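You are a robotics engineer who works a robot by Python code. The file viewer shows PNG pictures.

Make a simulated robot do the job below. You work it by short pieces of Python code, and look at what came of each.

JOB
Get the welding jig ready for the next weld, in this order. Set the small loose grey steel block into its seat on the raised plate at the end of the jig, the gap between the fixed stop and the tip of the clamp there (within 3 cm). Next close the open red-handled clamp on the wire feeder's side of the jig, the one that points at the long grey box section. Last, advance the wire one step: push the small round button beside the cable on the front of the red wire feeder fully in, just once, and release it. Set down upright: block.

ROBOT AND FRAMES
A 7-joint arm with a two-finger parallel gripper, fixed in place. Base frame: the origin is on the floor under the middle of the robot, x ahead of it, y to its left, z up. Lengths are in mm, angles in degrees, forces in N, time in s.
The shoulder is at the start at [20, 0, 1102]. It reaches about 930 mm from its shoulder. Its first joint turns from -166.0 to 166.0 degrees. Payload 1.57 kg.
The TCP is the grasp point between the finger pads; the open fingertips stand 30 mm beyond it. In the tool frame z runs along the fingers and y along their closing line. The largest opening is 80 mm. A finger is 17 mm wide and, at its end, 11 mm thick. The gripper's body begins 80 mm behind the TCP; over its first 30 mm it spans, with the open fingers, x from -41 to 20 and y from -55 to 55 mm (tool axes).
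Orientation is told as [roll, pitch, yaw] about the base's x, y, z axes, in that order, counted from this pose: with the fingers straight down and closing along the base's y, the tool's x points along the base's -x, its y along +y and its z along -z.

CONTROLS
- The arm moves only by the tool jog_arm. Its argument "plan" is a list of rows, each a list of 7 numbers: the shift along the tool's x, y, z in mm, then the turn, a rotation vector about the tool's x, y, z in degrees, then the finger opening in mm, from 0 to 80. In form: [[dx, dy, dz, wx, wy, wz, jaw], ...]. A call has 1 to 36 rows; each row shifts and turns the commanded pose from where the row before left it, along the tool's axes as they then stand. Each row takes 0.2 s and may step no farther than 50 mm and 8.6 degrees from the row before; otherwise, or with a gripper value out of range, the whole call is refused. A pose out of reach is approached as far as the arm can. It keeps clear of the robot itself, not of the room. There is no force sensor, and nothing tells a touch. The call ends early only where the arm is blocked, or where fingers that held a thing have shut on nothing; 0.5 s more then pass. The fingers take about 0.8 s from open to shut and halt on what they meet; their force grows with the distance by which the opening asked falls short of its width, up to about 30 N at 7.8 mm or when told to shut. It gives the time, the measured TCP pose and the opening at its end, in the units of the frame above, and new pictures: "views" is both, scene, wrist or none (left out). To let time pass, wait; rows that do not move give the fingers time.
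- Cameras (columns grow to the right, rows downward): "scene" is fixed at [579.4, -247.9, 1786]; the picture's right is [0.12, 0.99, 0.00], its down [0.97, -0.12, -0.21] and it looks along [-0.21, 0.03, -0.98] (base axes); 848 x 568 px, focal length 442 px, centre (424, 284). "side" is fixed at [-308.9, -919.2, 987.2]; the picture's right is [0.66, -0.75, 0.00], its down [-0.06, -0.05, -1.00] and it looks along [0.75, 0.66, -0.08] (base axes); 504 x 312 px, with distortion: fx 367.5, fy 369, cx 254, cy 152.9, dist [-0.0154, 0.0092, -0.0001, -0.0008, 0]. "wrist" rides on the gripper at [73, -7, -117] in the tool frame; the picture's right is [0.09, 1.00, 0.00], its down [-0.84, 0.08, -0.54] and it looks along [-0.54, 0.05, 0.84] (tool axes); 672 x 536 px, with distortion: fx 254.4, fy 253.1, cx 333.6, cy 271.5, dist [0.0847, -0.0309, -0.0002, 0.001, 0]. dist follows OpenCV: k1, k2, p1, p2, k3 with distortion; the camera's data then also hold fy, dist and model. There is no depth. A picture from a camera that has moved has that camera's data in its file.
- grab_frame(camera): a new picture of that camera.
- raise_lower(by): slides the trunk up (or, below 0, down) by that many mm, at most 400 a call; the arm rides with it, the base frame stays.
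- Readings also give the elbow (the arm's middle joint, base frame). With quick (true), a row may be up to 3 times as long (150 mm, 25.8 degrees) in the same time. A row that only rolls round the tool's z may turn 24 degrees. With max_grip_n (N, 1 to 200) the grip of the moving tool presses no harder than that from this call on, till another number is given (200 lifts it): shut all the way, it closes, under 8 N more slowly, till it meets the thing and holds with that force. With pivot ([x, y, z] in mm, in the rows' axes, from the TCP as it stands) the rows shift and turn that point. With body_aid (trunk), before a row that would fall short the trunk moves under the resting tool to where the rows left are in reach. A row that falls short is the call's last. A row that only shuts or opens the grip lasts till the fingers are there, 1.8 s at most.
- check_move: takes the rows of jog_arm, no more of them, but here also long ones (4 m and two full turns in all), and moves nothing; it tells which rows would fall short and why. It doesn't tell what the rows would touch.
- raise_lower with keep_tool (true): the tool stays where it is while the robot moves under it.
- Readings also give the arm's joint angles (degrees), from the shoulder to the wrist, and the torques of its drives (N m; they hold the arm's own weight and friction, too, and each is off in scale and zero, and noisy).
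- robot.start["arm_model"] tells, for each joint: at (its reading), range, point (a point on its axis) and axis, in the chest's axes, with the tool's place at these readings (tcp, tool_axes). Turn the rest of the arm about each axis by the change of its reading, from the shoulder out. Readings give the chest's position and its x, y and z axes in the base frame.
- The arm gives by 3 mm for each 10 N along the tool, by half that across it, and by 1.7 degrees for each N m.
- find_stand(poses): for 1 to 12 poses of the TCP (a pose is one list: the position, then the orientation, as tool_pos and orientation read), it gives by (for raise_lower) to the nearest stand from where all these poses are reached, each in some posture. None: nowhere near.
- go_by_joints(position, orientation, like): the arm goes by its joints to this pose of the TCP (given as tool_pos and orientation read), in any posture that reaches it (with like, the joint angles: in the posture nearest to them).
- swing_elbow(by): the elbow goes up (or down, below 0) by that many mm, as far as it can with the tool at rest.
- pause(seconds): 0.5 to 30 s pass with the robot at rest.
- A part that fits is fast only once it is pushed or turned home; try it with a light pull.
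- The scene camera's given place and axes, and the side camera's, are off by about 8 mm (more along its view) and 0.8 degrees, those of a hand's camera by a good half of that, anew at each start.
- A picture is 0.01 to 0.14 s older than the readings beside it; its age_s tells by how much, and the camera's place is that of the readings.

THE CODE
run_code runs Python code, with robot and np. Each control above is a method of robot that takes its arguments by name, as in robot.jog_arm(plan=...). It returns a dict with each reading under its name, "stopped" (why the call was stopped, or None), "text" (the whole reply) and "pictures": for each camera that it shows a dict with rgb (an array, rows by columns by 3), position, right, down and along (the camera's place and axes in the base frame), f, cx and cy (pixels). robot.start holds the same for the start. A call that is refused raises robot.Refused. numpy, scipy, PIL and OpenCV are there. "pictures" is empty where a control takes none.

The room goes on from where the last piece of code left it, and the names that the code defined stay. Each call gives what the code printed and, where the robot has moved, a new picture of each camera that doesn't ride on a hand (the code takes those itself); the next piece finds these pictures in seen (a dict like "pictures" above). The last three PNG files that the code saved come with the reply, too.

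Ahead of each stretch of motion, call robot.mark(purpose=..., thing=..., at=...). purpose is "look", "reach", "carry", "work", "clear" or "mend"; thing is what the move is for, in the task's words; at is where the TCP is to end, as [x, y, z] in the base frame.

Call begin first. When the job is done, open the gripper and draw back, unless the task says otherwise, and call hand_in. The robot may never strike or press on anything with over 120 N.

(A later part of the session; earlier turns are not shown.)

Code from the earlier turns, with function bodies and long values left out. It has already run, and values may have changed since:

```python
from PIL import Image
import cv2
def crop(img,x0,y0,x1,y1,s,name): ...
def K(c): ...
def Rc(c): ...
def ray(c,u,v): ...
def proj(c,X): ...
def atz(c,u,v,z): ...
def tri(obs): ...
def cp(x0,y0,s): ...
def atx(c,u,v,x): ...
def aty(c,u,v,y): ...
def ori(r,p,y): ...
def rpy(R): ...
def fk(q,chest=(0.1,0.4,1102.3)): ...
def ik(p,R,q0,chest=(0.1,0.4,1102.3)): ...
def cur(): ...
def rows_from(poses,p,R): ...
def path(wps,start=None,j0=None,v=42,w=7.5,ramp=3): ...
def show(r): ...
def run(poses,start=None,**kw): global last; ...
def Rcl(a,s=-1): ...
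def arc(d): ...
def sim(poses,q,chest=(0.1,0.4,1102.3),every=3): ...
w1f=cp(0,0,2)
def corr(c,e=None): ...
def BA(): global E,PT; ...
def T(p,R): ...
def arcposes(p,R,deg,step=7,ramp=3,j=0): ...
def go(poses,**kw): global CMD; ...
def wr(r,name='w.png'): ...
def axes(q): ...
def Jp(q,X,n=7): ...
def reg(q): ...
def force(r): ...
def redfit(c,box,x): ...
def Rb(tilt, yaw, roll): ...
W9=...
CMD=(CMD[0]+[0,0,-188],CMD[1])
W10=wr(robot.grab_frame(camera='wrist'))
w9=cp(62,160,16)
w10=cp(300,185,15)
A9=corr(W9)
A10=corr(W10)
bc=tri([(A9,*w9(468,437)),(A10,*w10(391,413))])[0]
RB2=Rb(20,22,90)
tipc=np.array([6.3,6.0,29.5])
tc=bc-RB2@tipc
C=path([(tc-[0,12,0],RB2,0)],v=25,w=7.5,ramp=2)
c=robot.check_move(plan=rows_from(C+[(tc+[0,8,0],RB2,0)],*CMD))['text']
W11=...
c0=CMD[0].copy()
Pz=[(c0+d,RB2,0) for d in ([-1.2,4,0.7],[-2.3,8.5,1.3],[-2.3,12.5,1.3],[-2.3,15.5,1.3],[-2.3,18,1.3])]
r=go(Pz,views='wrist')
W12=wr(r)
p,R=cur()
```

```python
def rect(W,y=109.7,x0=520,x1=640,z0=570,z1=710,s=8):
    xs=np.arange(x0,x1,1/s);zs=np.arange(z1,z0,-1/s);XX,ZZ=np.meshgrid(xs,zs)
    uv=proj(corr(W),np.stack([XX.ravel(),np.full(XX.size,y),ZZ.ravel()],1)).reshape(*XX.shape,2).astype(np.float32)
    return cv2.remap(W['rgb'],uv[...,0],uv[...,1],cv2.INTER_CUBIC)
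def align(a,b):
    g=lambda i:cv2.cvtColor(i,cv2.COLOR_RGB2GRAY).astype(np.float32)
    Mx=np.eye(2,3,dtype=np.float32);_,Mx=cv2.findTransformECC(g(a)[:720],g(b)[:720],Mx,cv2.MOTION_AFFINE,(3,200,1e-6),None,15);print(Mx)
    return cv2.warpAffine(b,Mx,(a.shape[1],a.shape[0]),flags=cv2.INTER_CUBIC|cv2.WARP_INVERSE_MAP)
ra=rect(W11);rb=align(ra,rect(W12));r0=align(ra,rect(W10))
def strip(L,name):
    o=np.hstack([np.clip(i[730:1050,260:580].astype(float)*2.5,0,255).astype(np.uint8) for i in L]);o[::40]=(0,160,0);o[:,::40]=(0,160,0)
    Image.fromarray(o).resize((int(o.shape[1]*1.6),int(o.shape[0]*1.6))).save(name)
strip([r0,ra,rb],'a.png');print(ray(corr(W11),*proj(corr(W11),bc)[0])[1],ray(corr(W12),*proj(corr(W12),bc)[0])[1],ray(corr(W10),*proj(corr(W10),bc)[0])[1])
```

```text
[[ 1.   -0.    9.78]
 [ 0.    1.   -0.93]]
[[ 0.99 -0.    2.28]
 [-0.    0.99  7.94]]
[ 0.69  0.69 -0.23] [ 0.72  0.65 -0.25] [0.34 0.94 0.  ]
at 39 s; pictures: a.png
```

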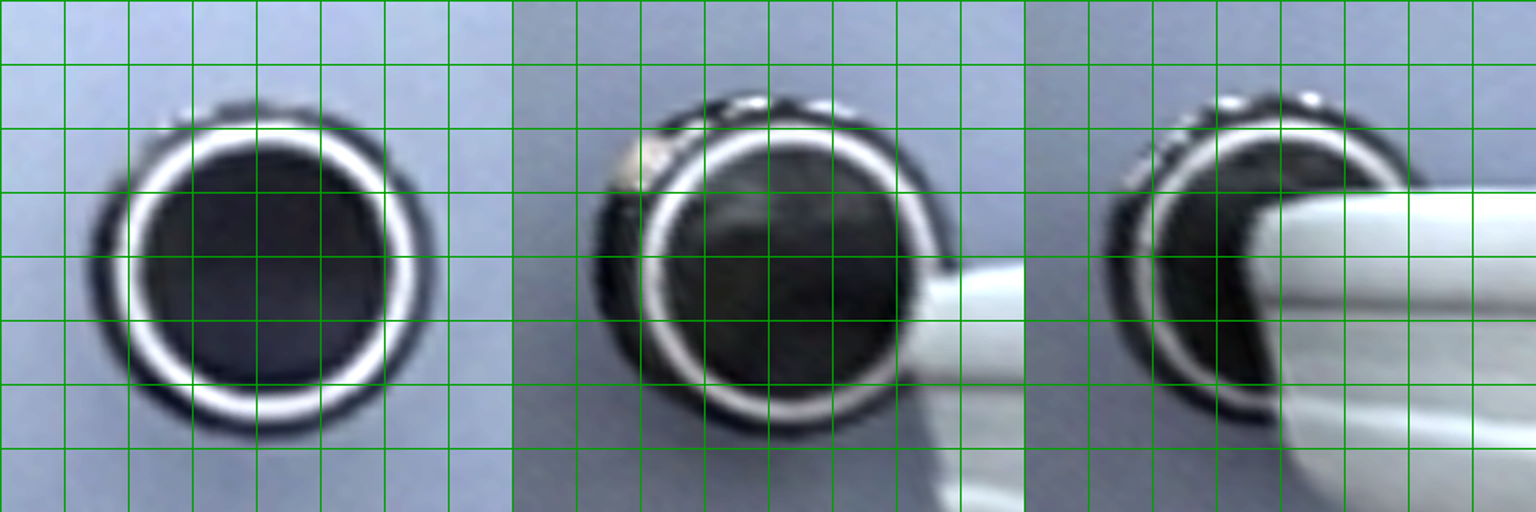

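```python
c1=CMD[0].copy()
Pz=[(c1+d,RB2,0) for d in ([0,2,0],[0,4,0])]
robot.mark(purpose='work',thing='small round button on the wire feeder',at=Pz[-1][0].tolist())
r=go(Pz,views='wrist');W13=wr(r);force(r)
rc=align(ra,rect(W13));strip([ra,rb,rc],'a.png')
```

```text
{'stopped': None, 'time_s': 40.1, 'tool_pos': [563.1, 77.6, 604.8], 'orientation': [69.9, -0.1, -22.4], 'finger_gap': 0.0, 'joint angles': [33.0, 74.7, 24.2, 93.2, -107.0, -49.2, 109.9], 'joint torques': [-10.66, -13.95, 11.04, -0.17, 0.29, -1.63, -0.08], 'elbow': [326.8, -180.8, 981.4], 'chest position': [-0.3, 0.1, 912.4]}
cmd [564.09  88.13 604.15] [ 70.  -0. -22.]
force by hand [ 7.47 20.59 -5.51] res [-0.05  0.12 -0.12 -0.12  0.12 -0.37 -0.08]
[[ 1.   -0.    3.45]
 [ 0.    1.   -3.06]]
at 40 s; pictures: scene, side, w.png, a.png
```

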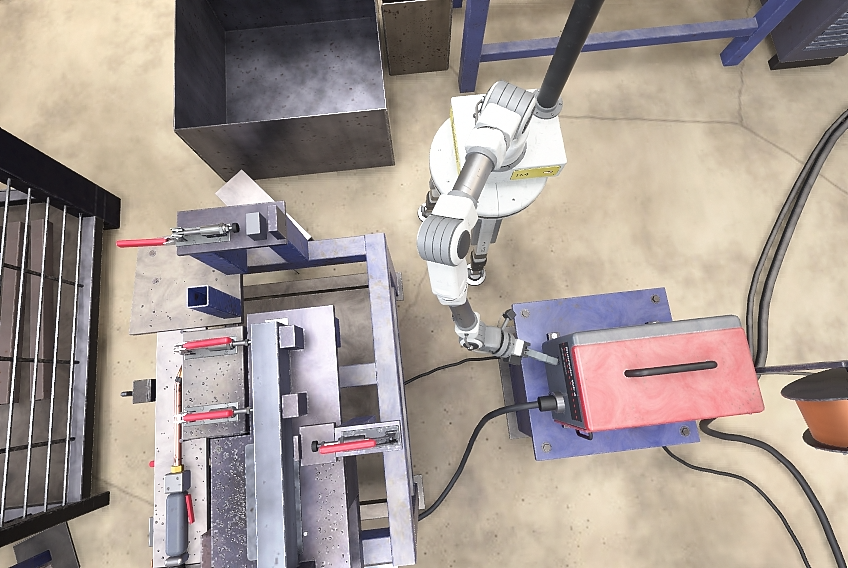

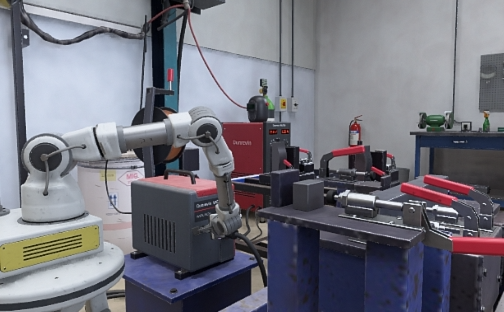

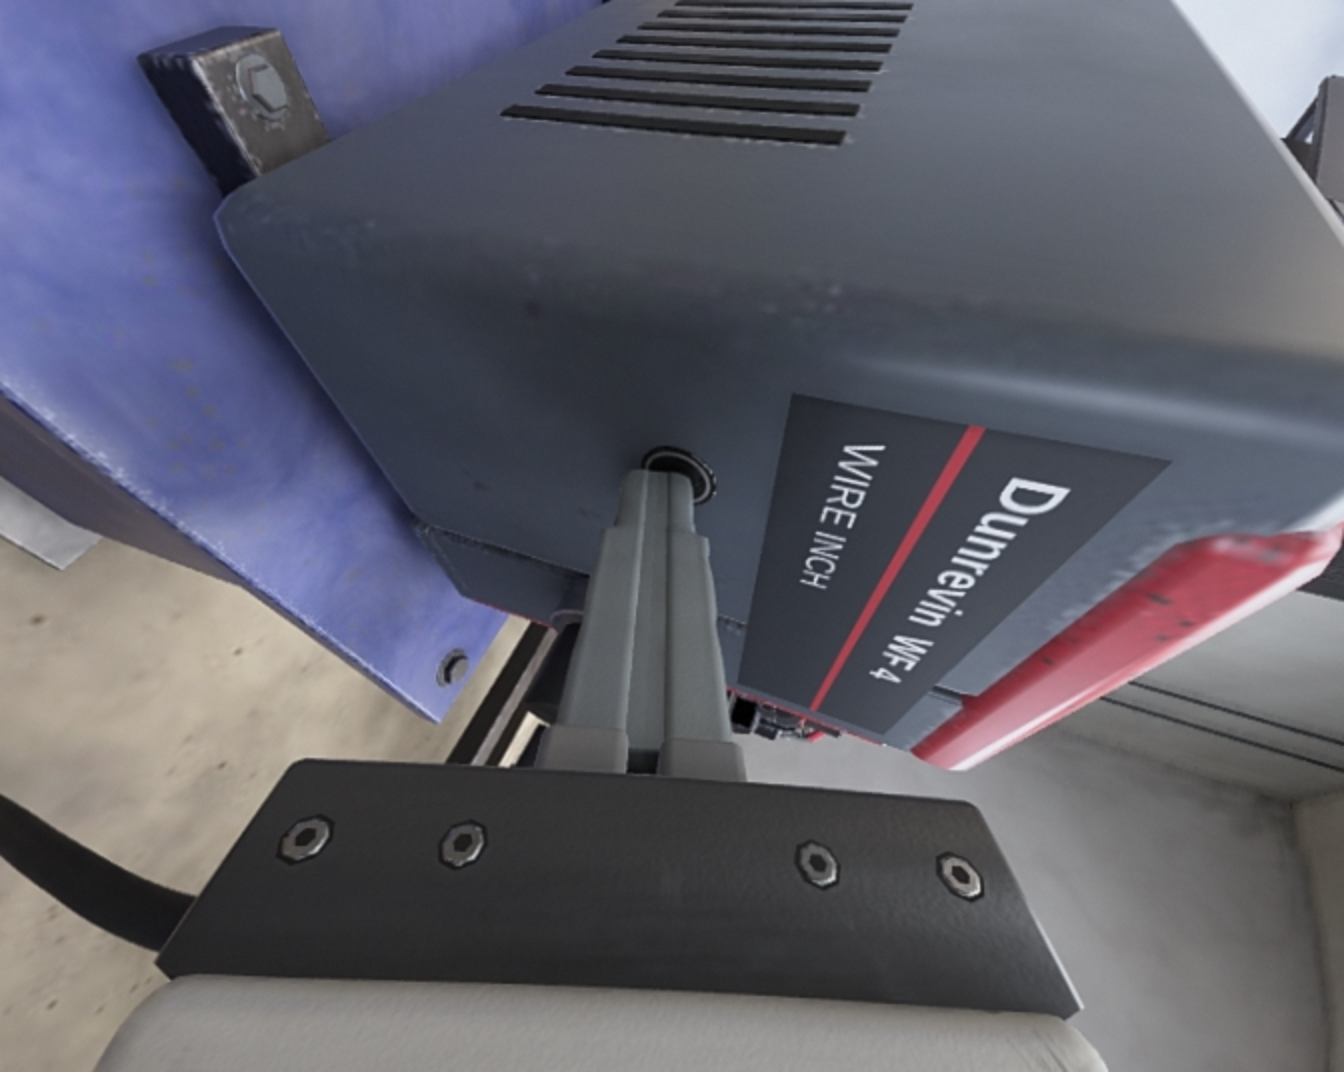

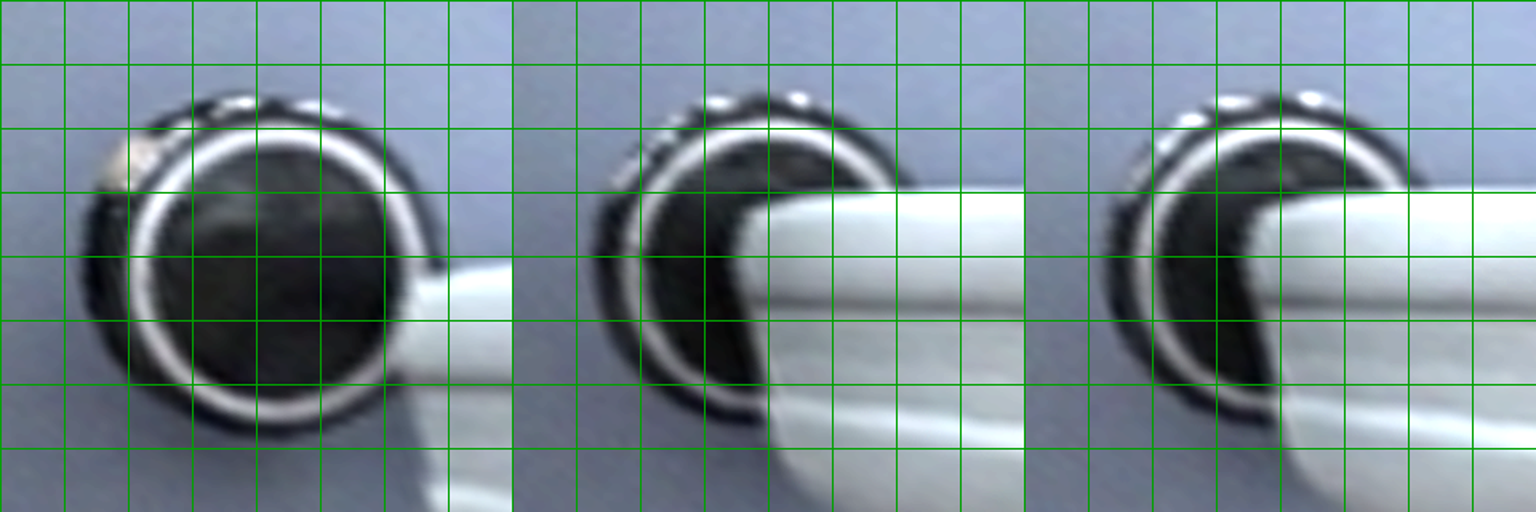

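```python
end=np.array([530,-20,680.])
C=path([(CMD[0]+[-3,-45,6],RB2,0),(end,RB2,80)],j0=0,v=35,ramp=2)
robot.mark(purpose='clear',thing='small round button on the wire feeder',at=end.tolist())
r=go(C,views='both');W14=wr(r);force(r)
rd=align(ra,rect(W14));r9=align(ra,rect(W9));strip([ra,r9,rd],'a.png');print(ray(corr(W14),*proj(corr(W14),bc)[0])[1])
Sf=r['pictures']['scene'];Df=robot.grab_frame(camera='side')['pictures']['side'];Df['id']=1
crop(Sf['rgb'],100,160,340,320,5,'b.png');crop(Df['rgb'],250,130,504,312,5,'c.png')
print('clamp',redfit(Df,(328,142,366,160),690))
```

```text
{'stopped': None, 'time_s': 41.8, 'tool_pos': [529.4, -17.9, 680.5], 'orientation': [69.9, -0.1, -21.8], 'finger_gap': 80.5, 'joint angles': [41.3, 62.2, 19.2, 99.4, -114.6, -59.7, 116.1], 'joint torques': [0.15, -16.81, 2.86, -3.46, 0.3, -0.92, -0.17], 'elbow': [279.7, -211.8, 1054.6], 'chest position': [0.3, 0.5, 914.4]}
cmd [530. -20. 680.] [ 70.  -0. -22.]
force by hand [ 0.38 -0.03 -0.94] res [ 0.14  0.34  0.08 -0.22  0.03 -0.47 -0.17]
[[ 0.99 -0.   -6.93]
 [ 0.    0.99  7.42]]
[[ 0.99 -0.    2.74]
 [ 0.    0.98 14.52]]
[ 0.55  0.72 -0.42]
clamp (array([-413.7 ,  907.28]), np.float64(-10.506810182588152))
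at 42 s; pictures: scene, side, a.png, b.png, c.png
```

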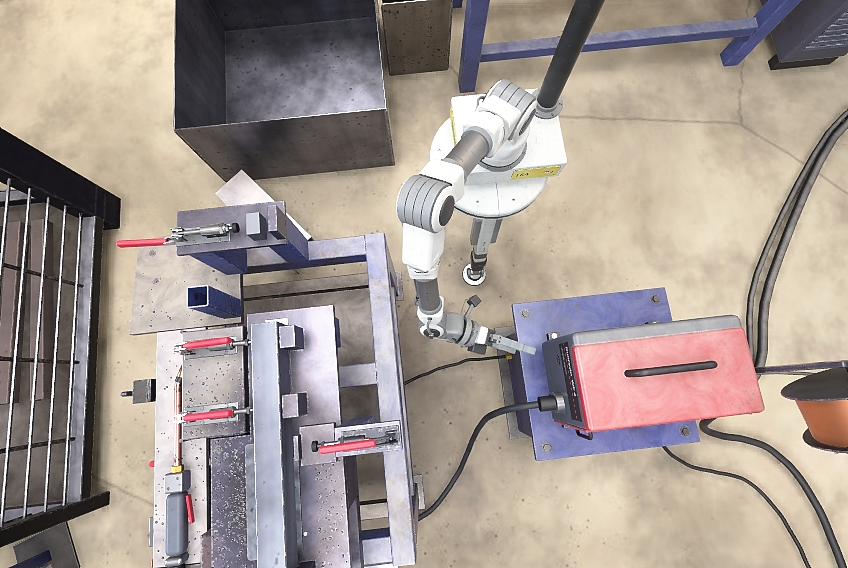

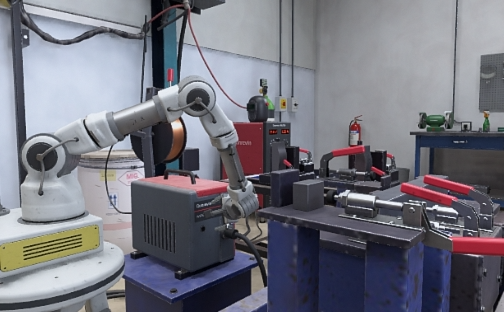

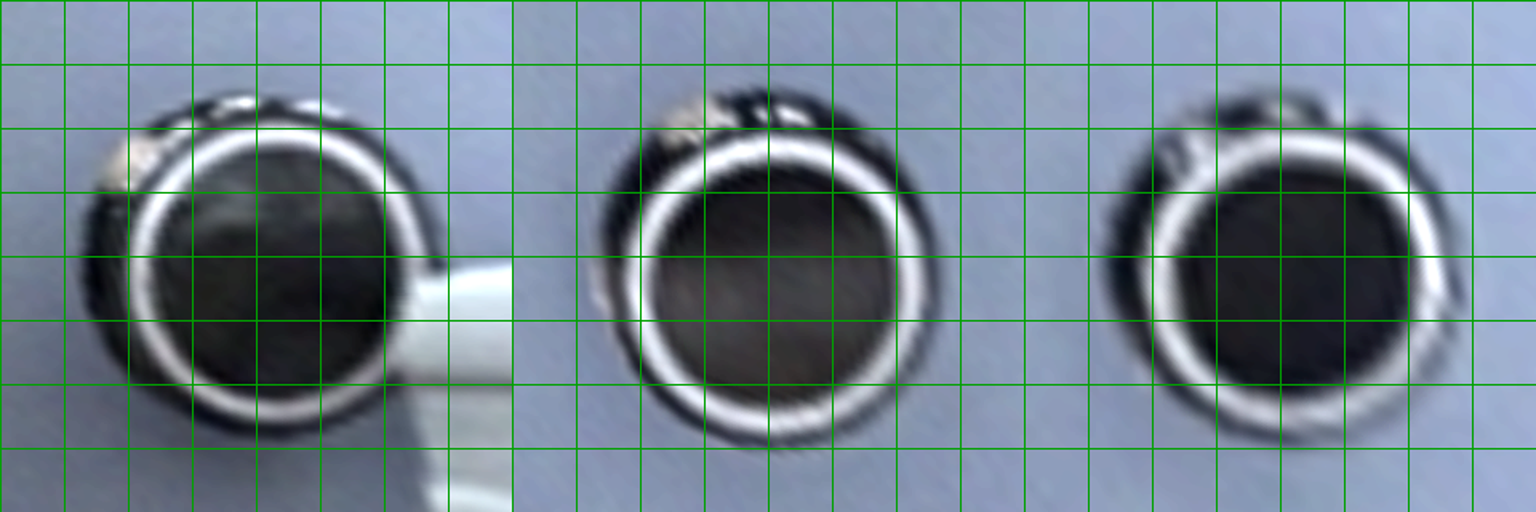

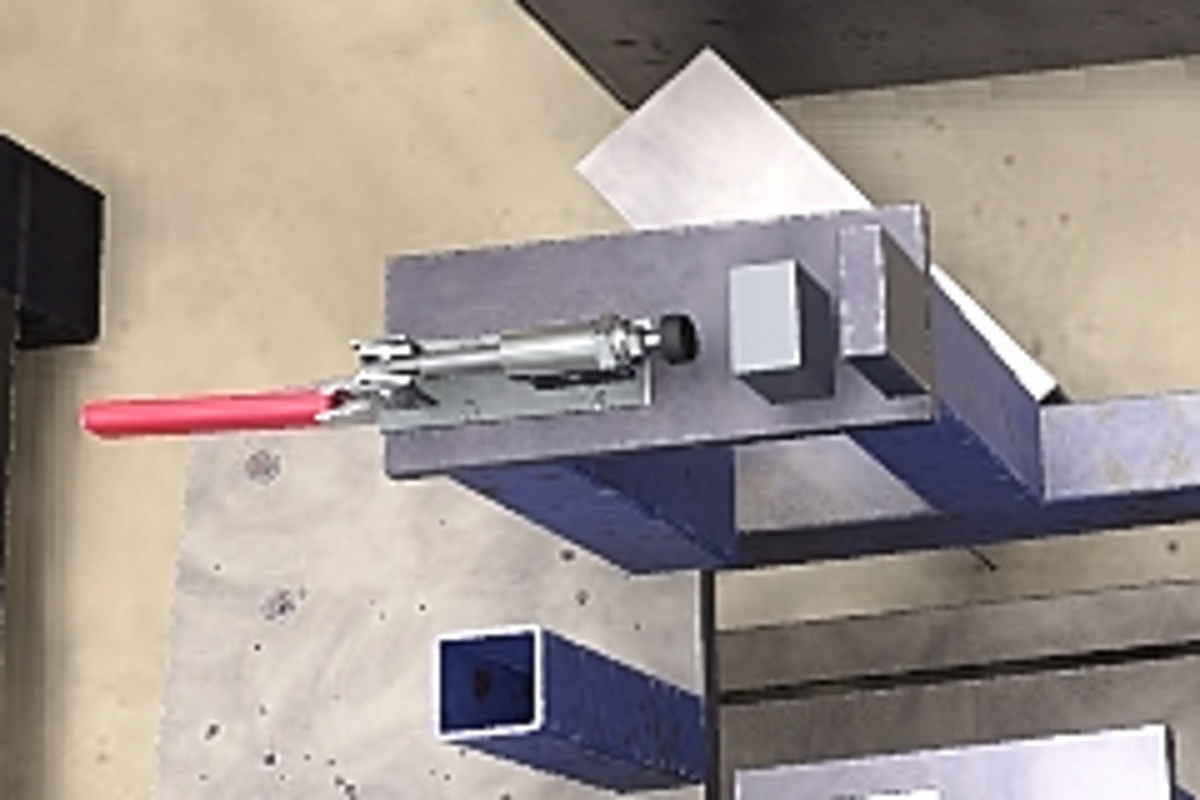

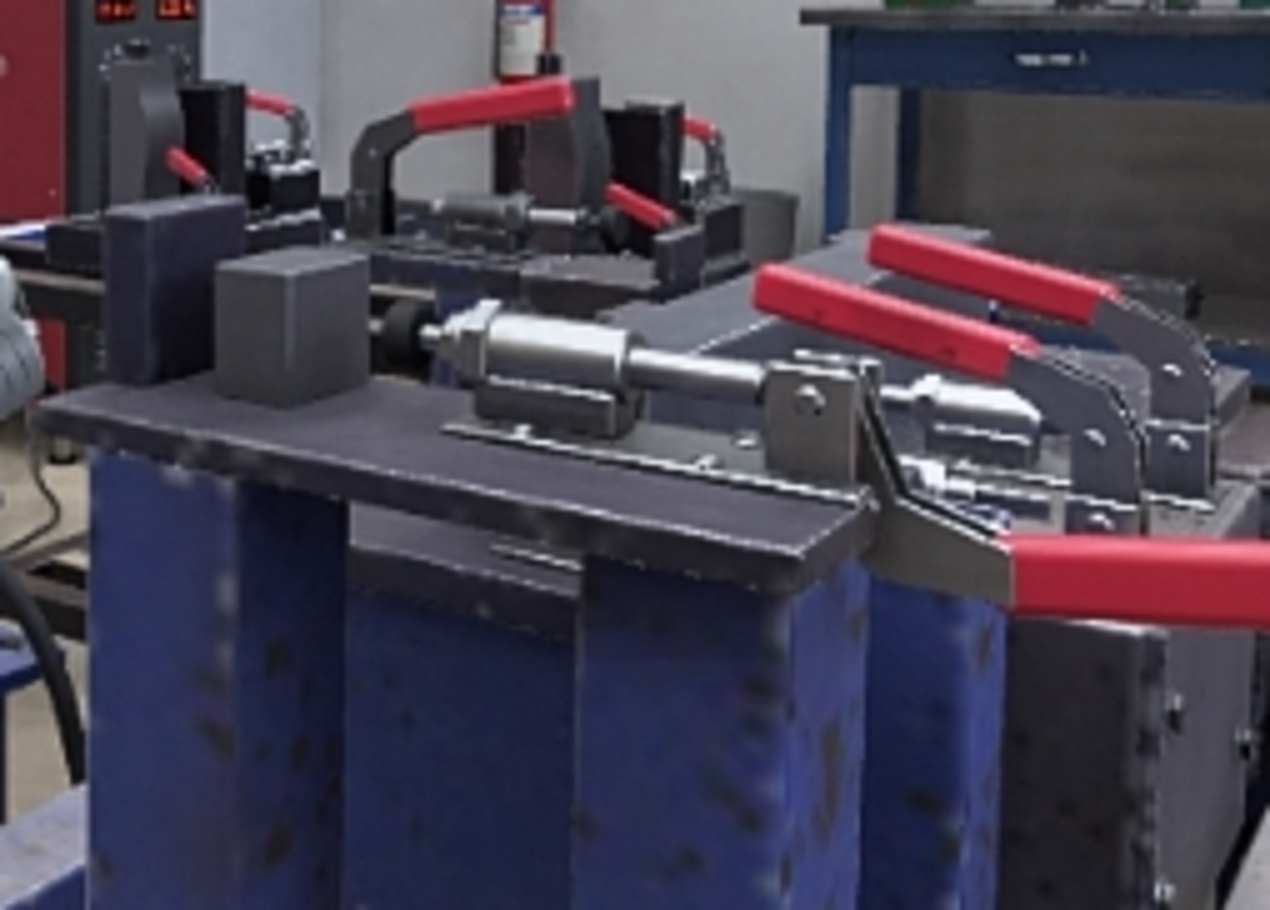

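Request:
hand_in()

```text
Handed in.
```

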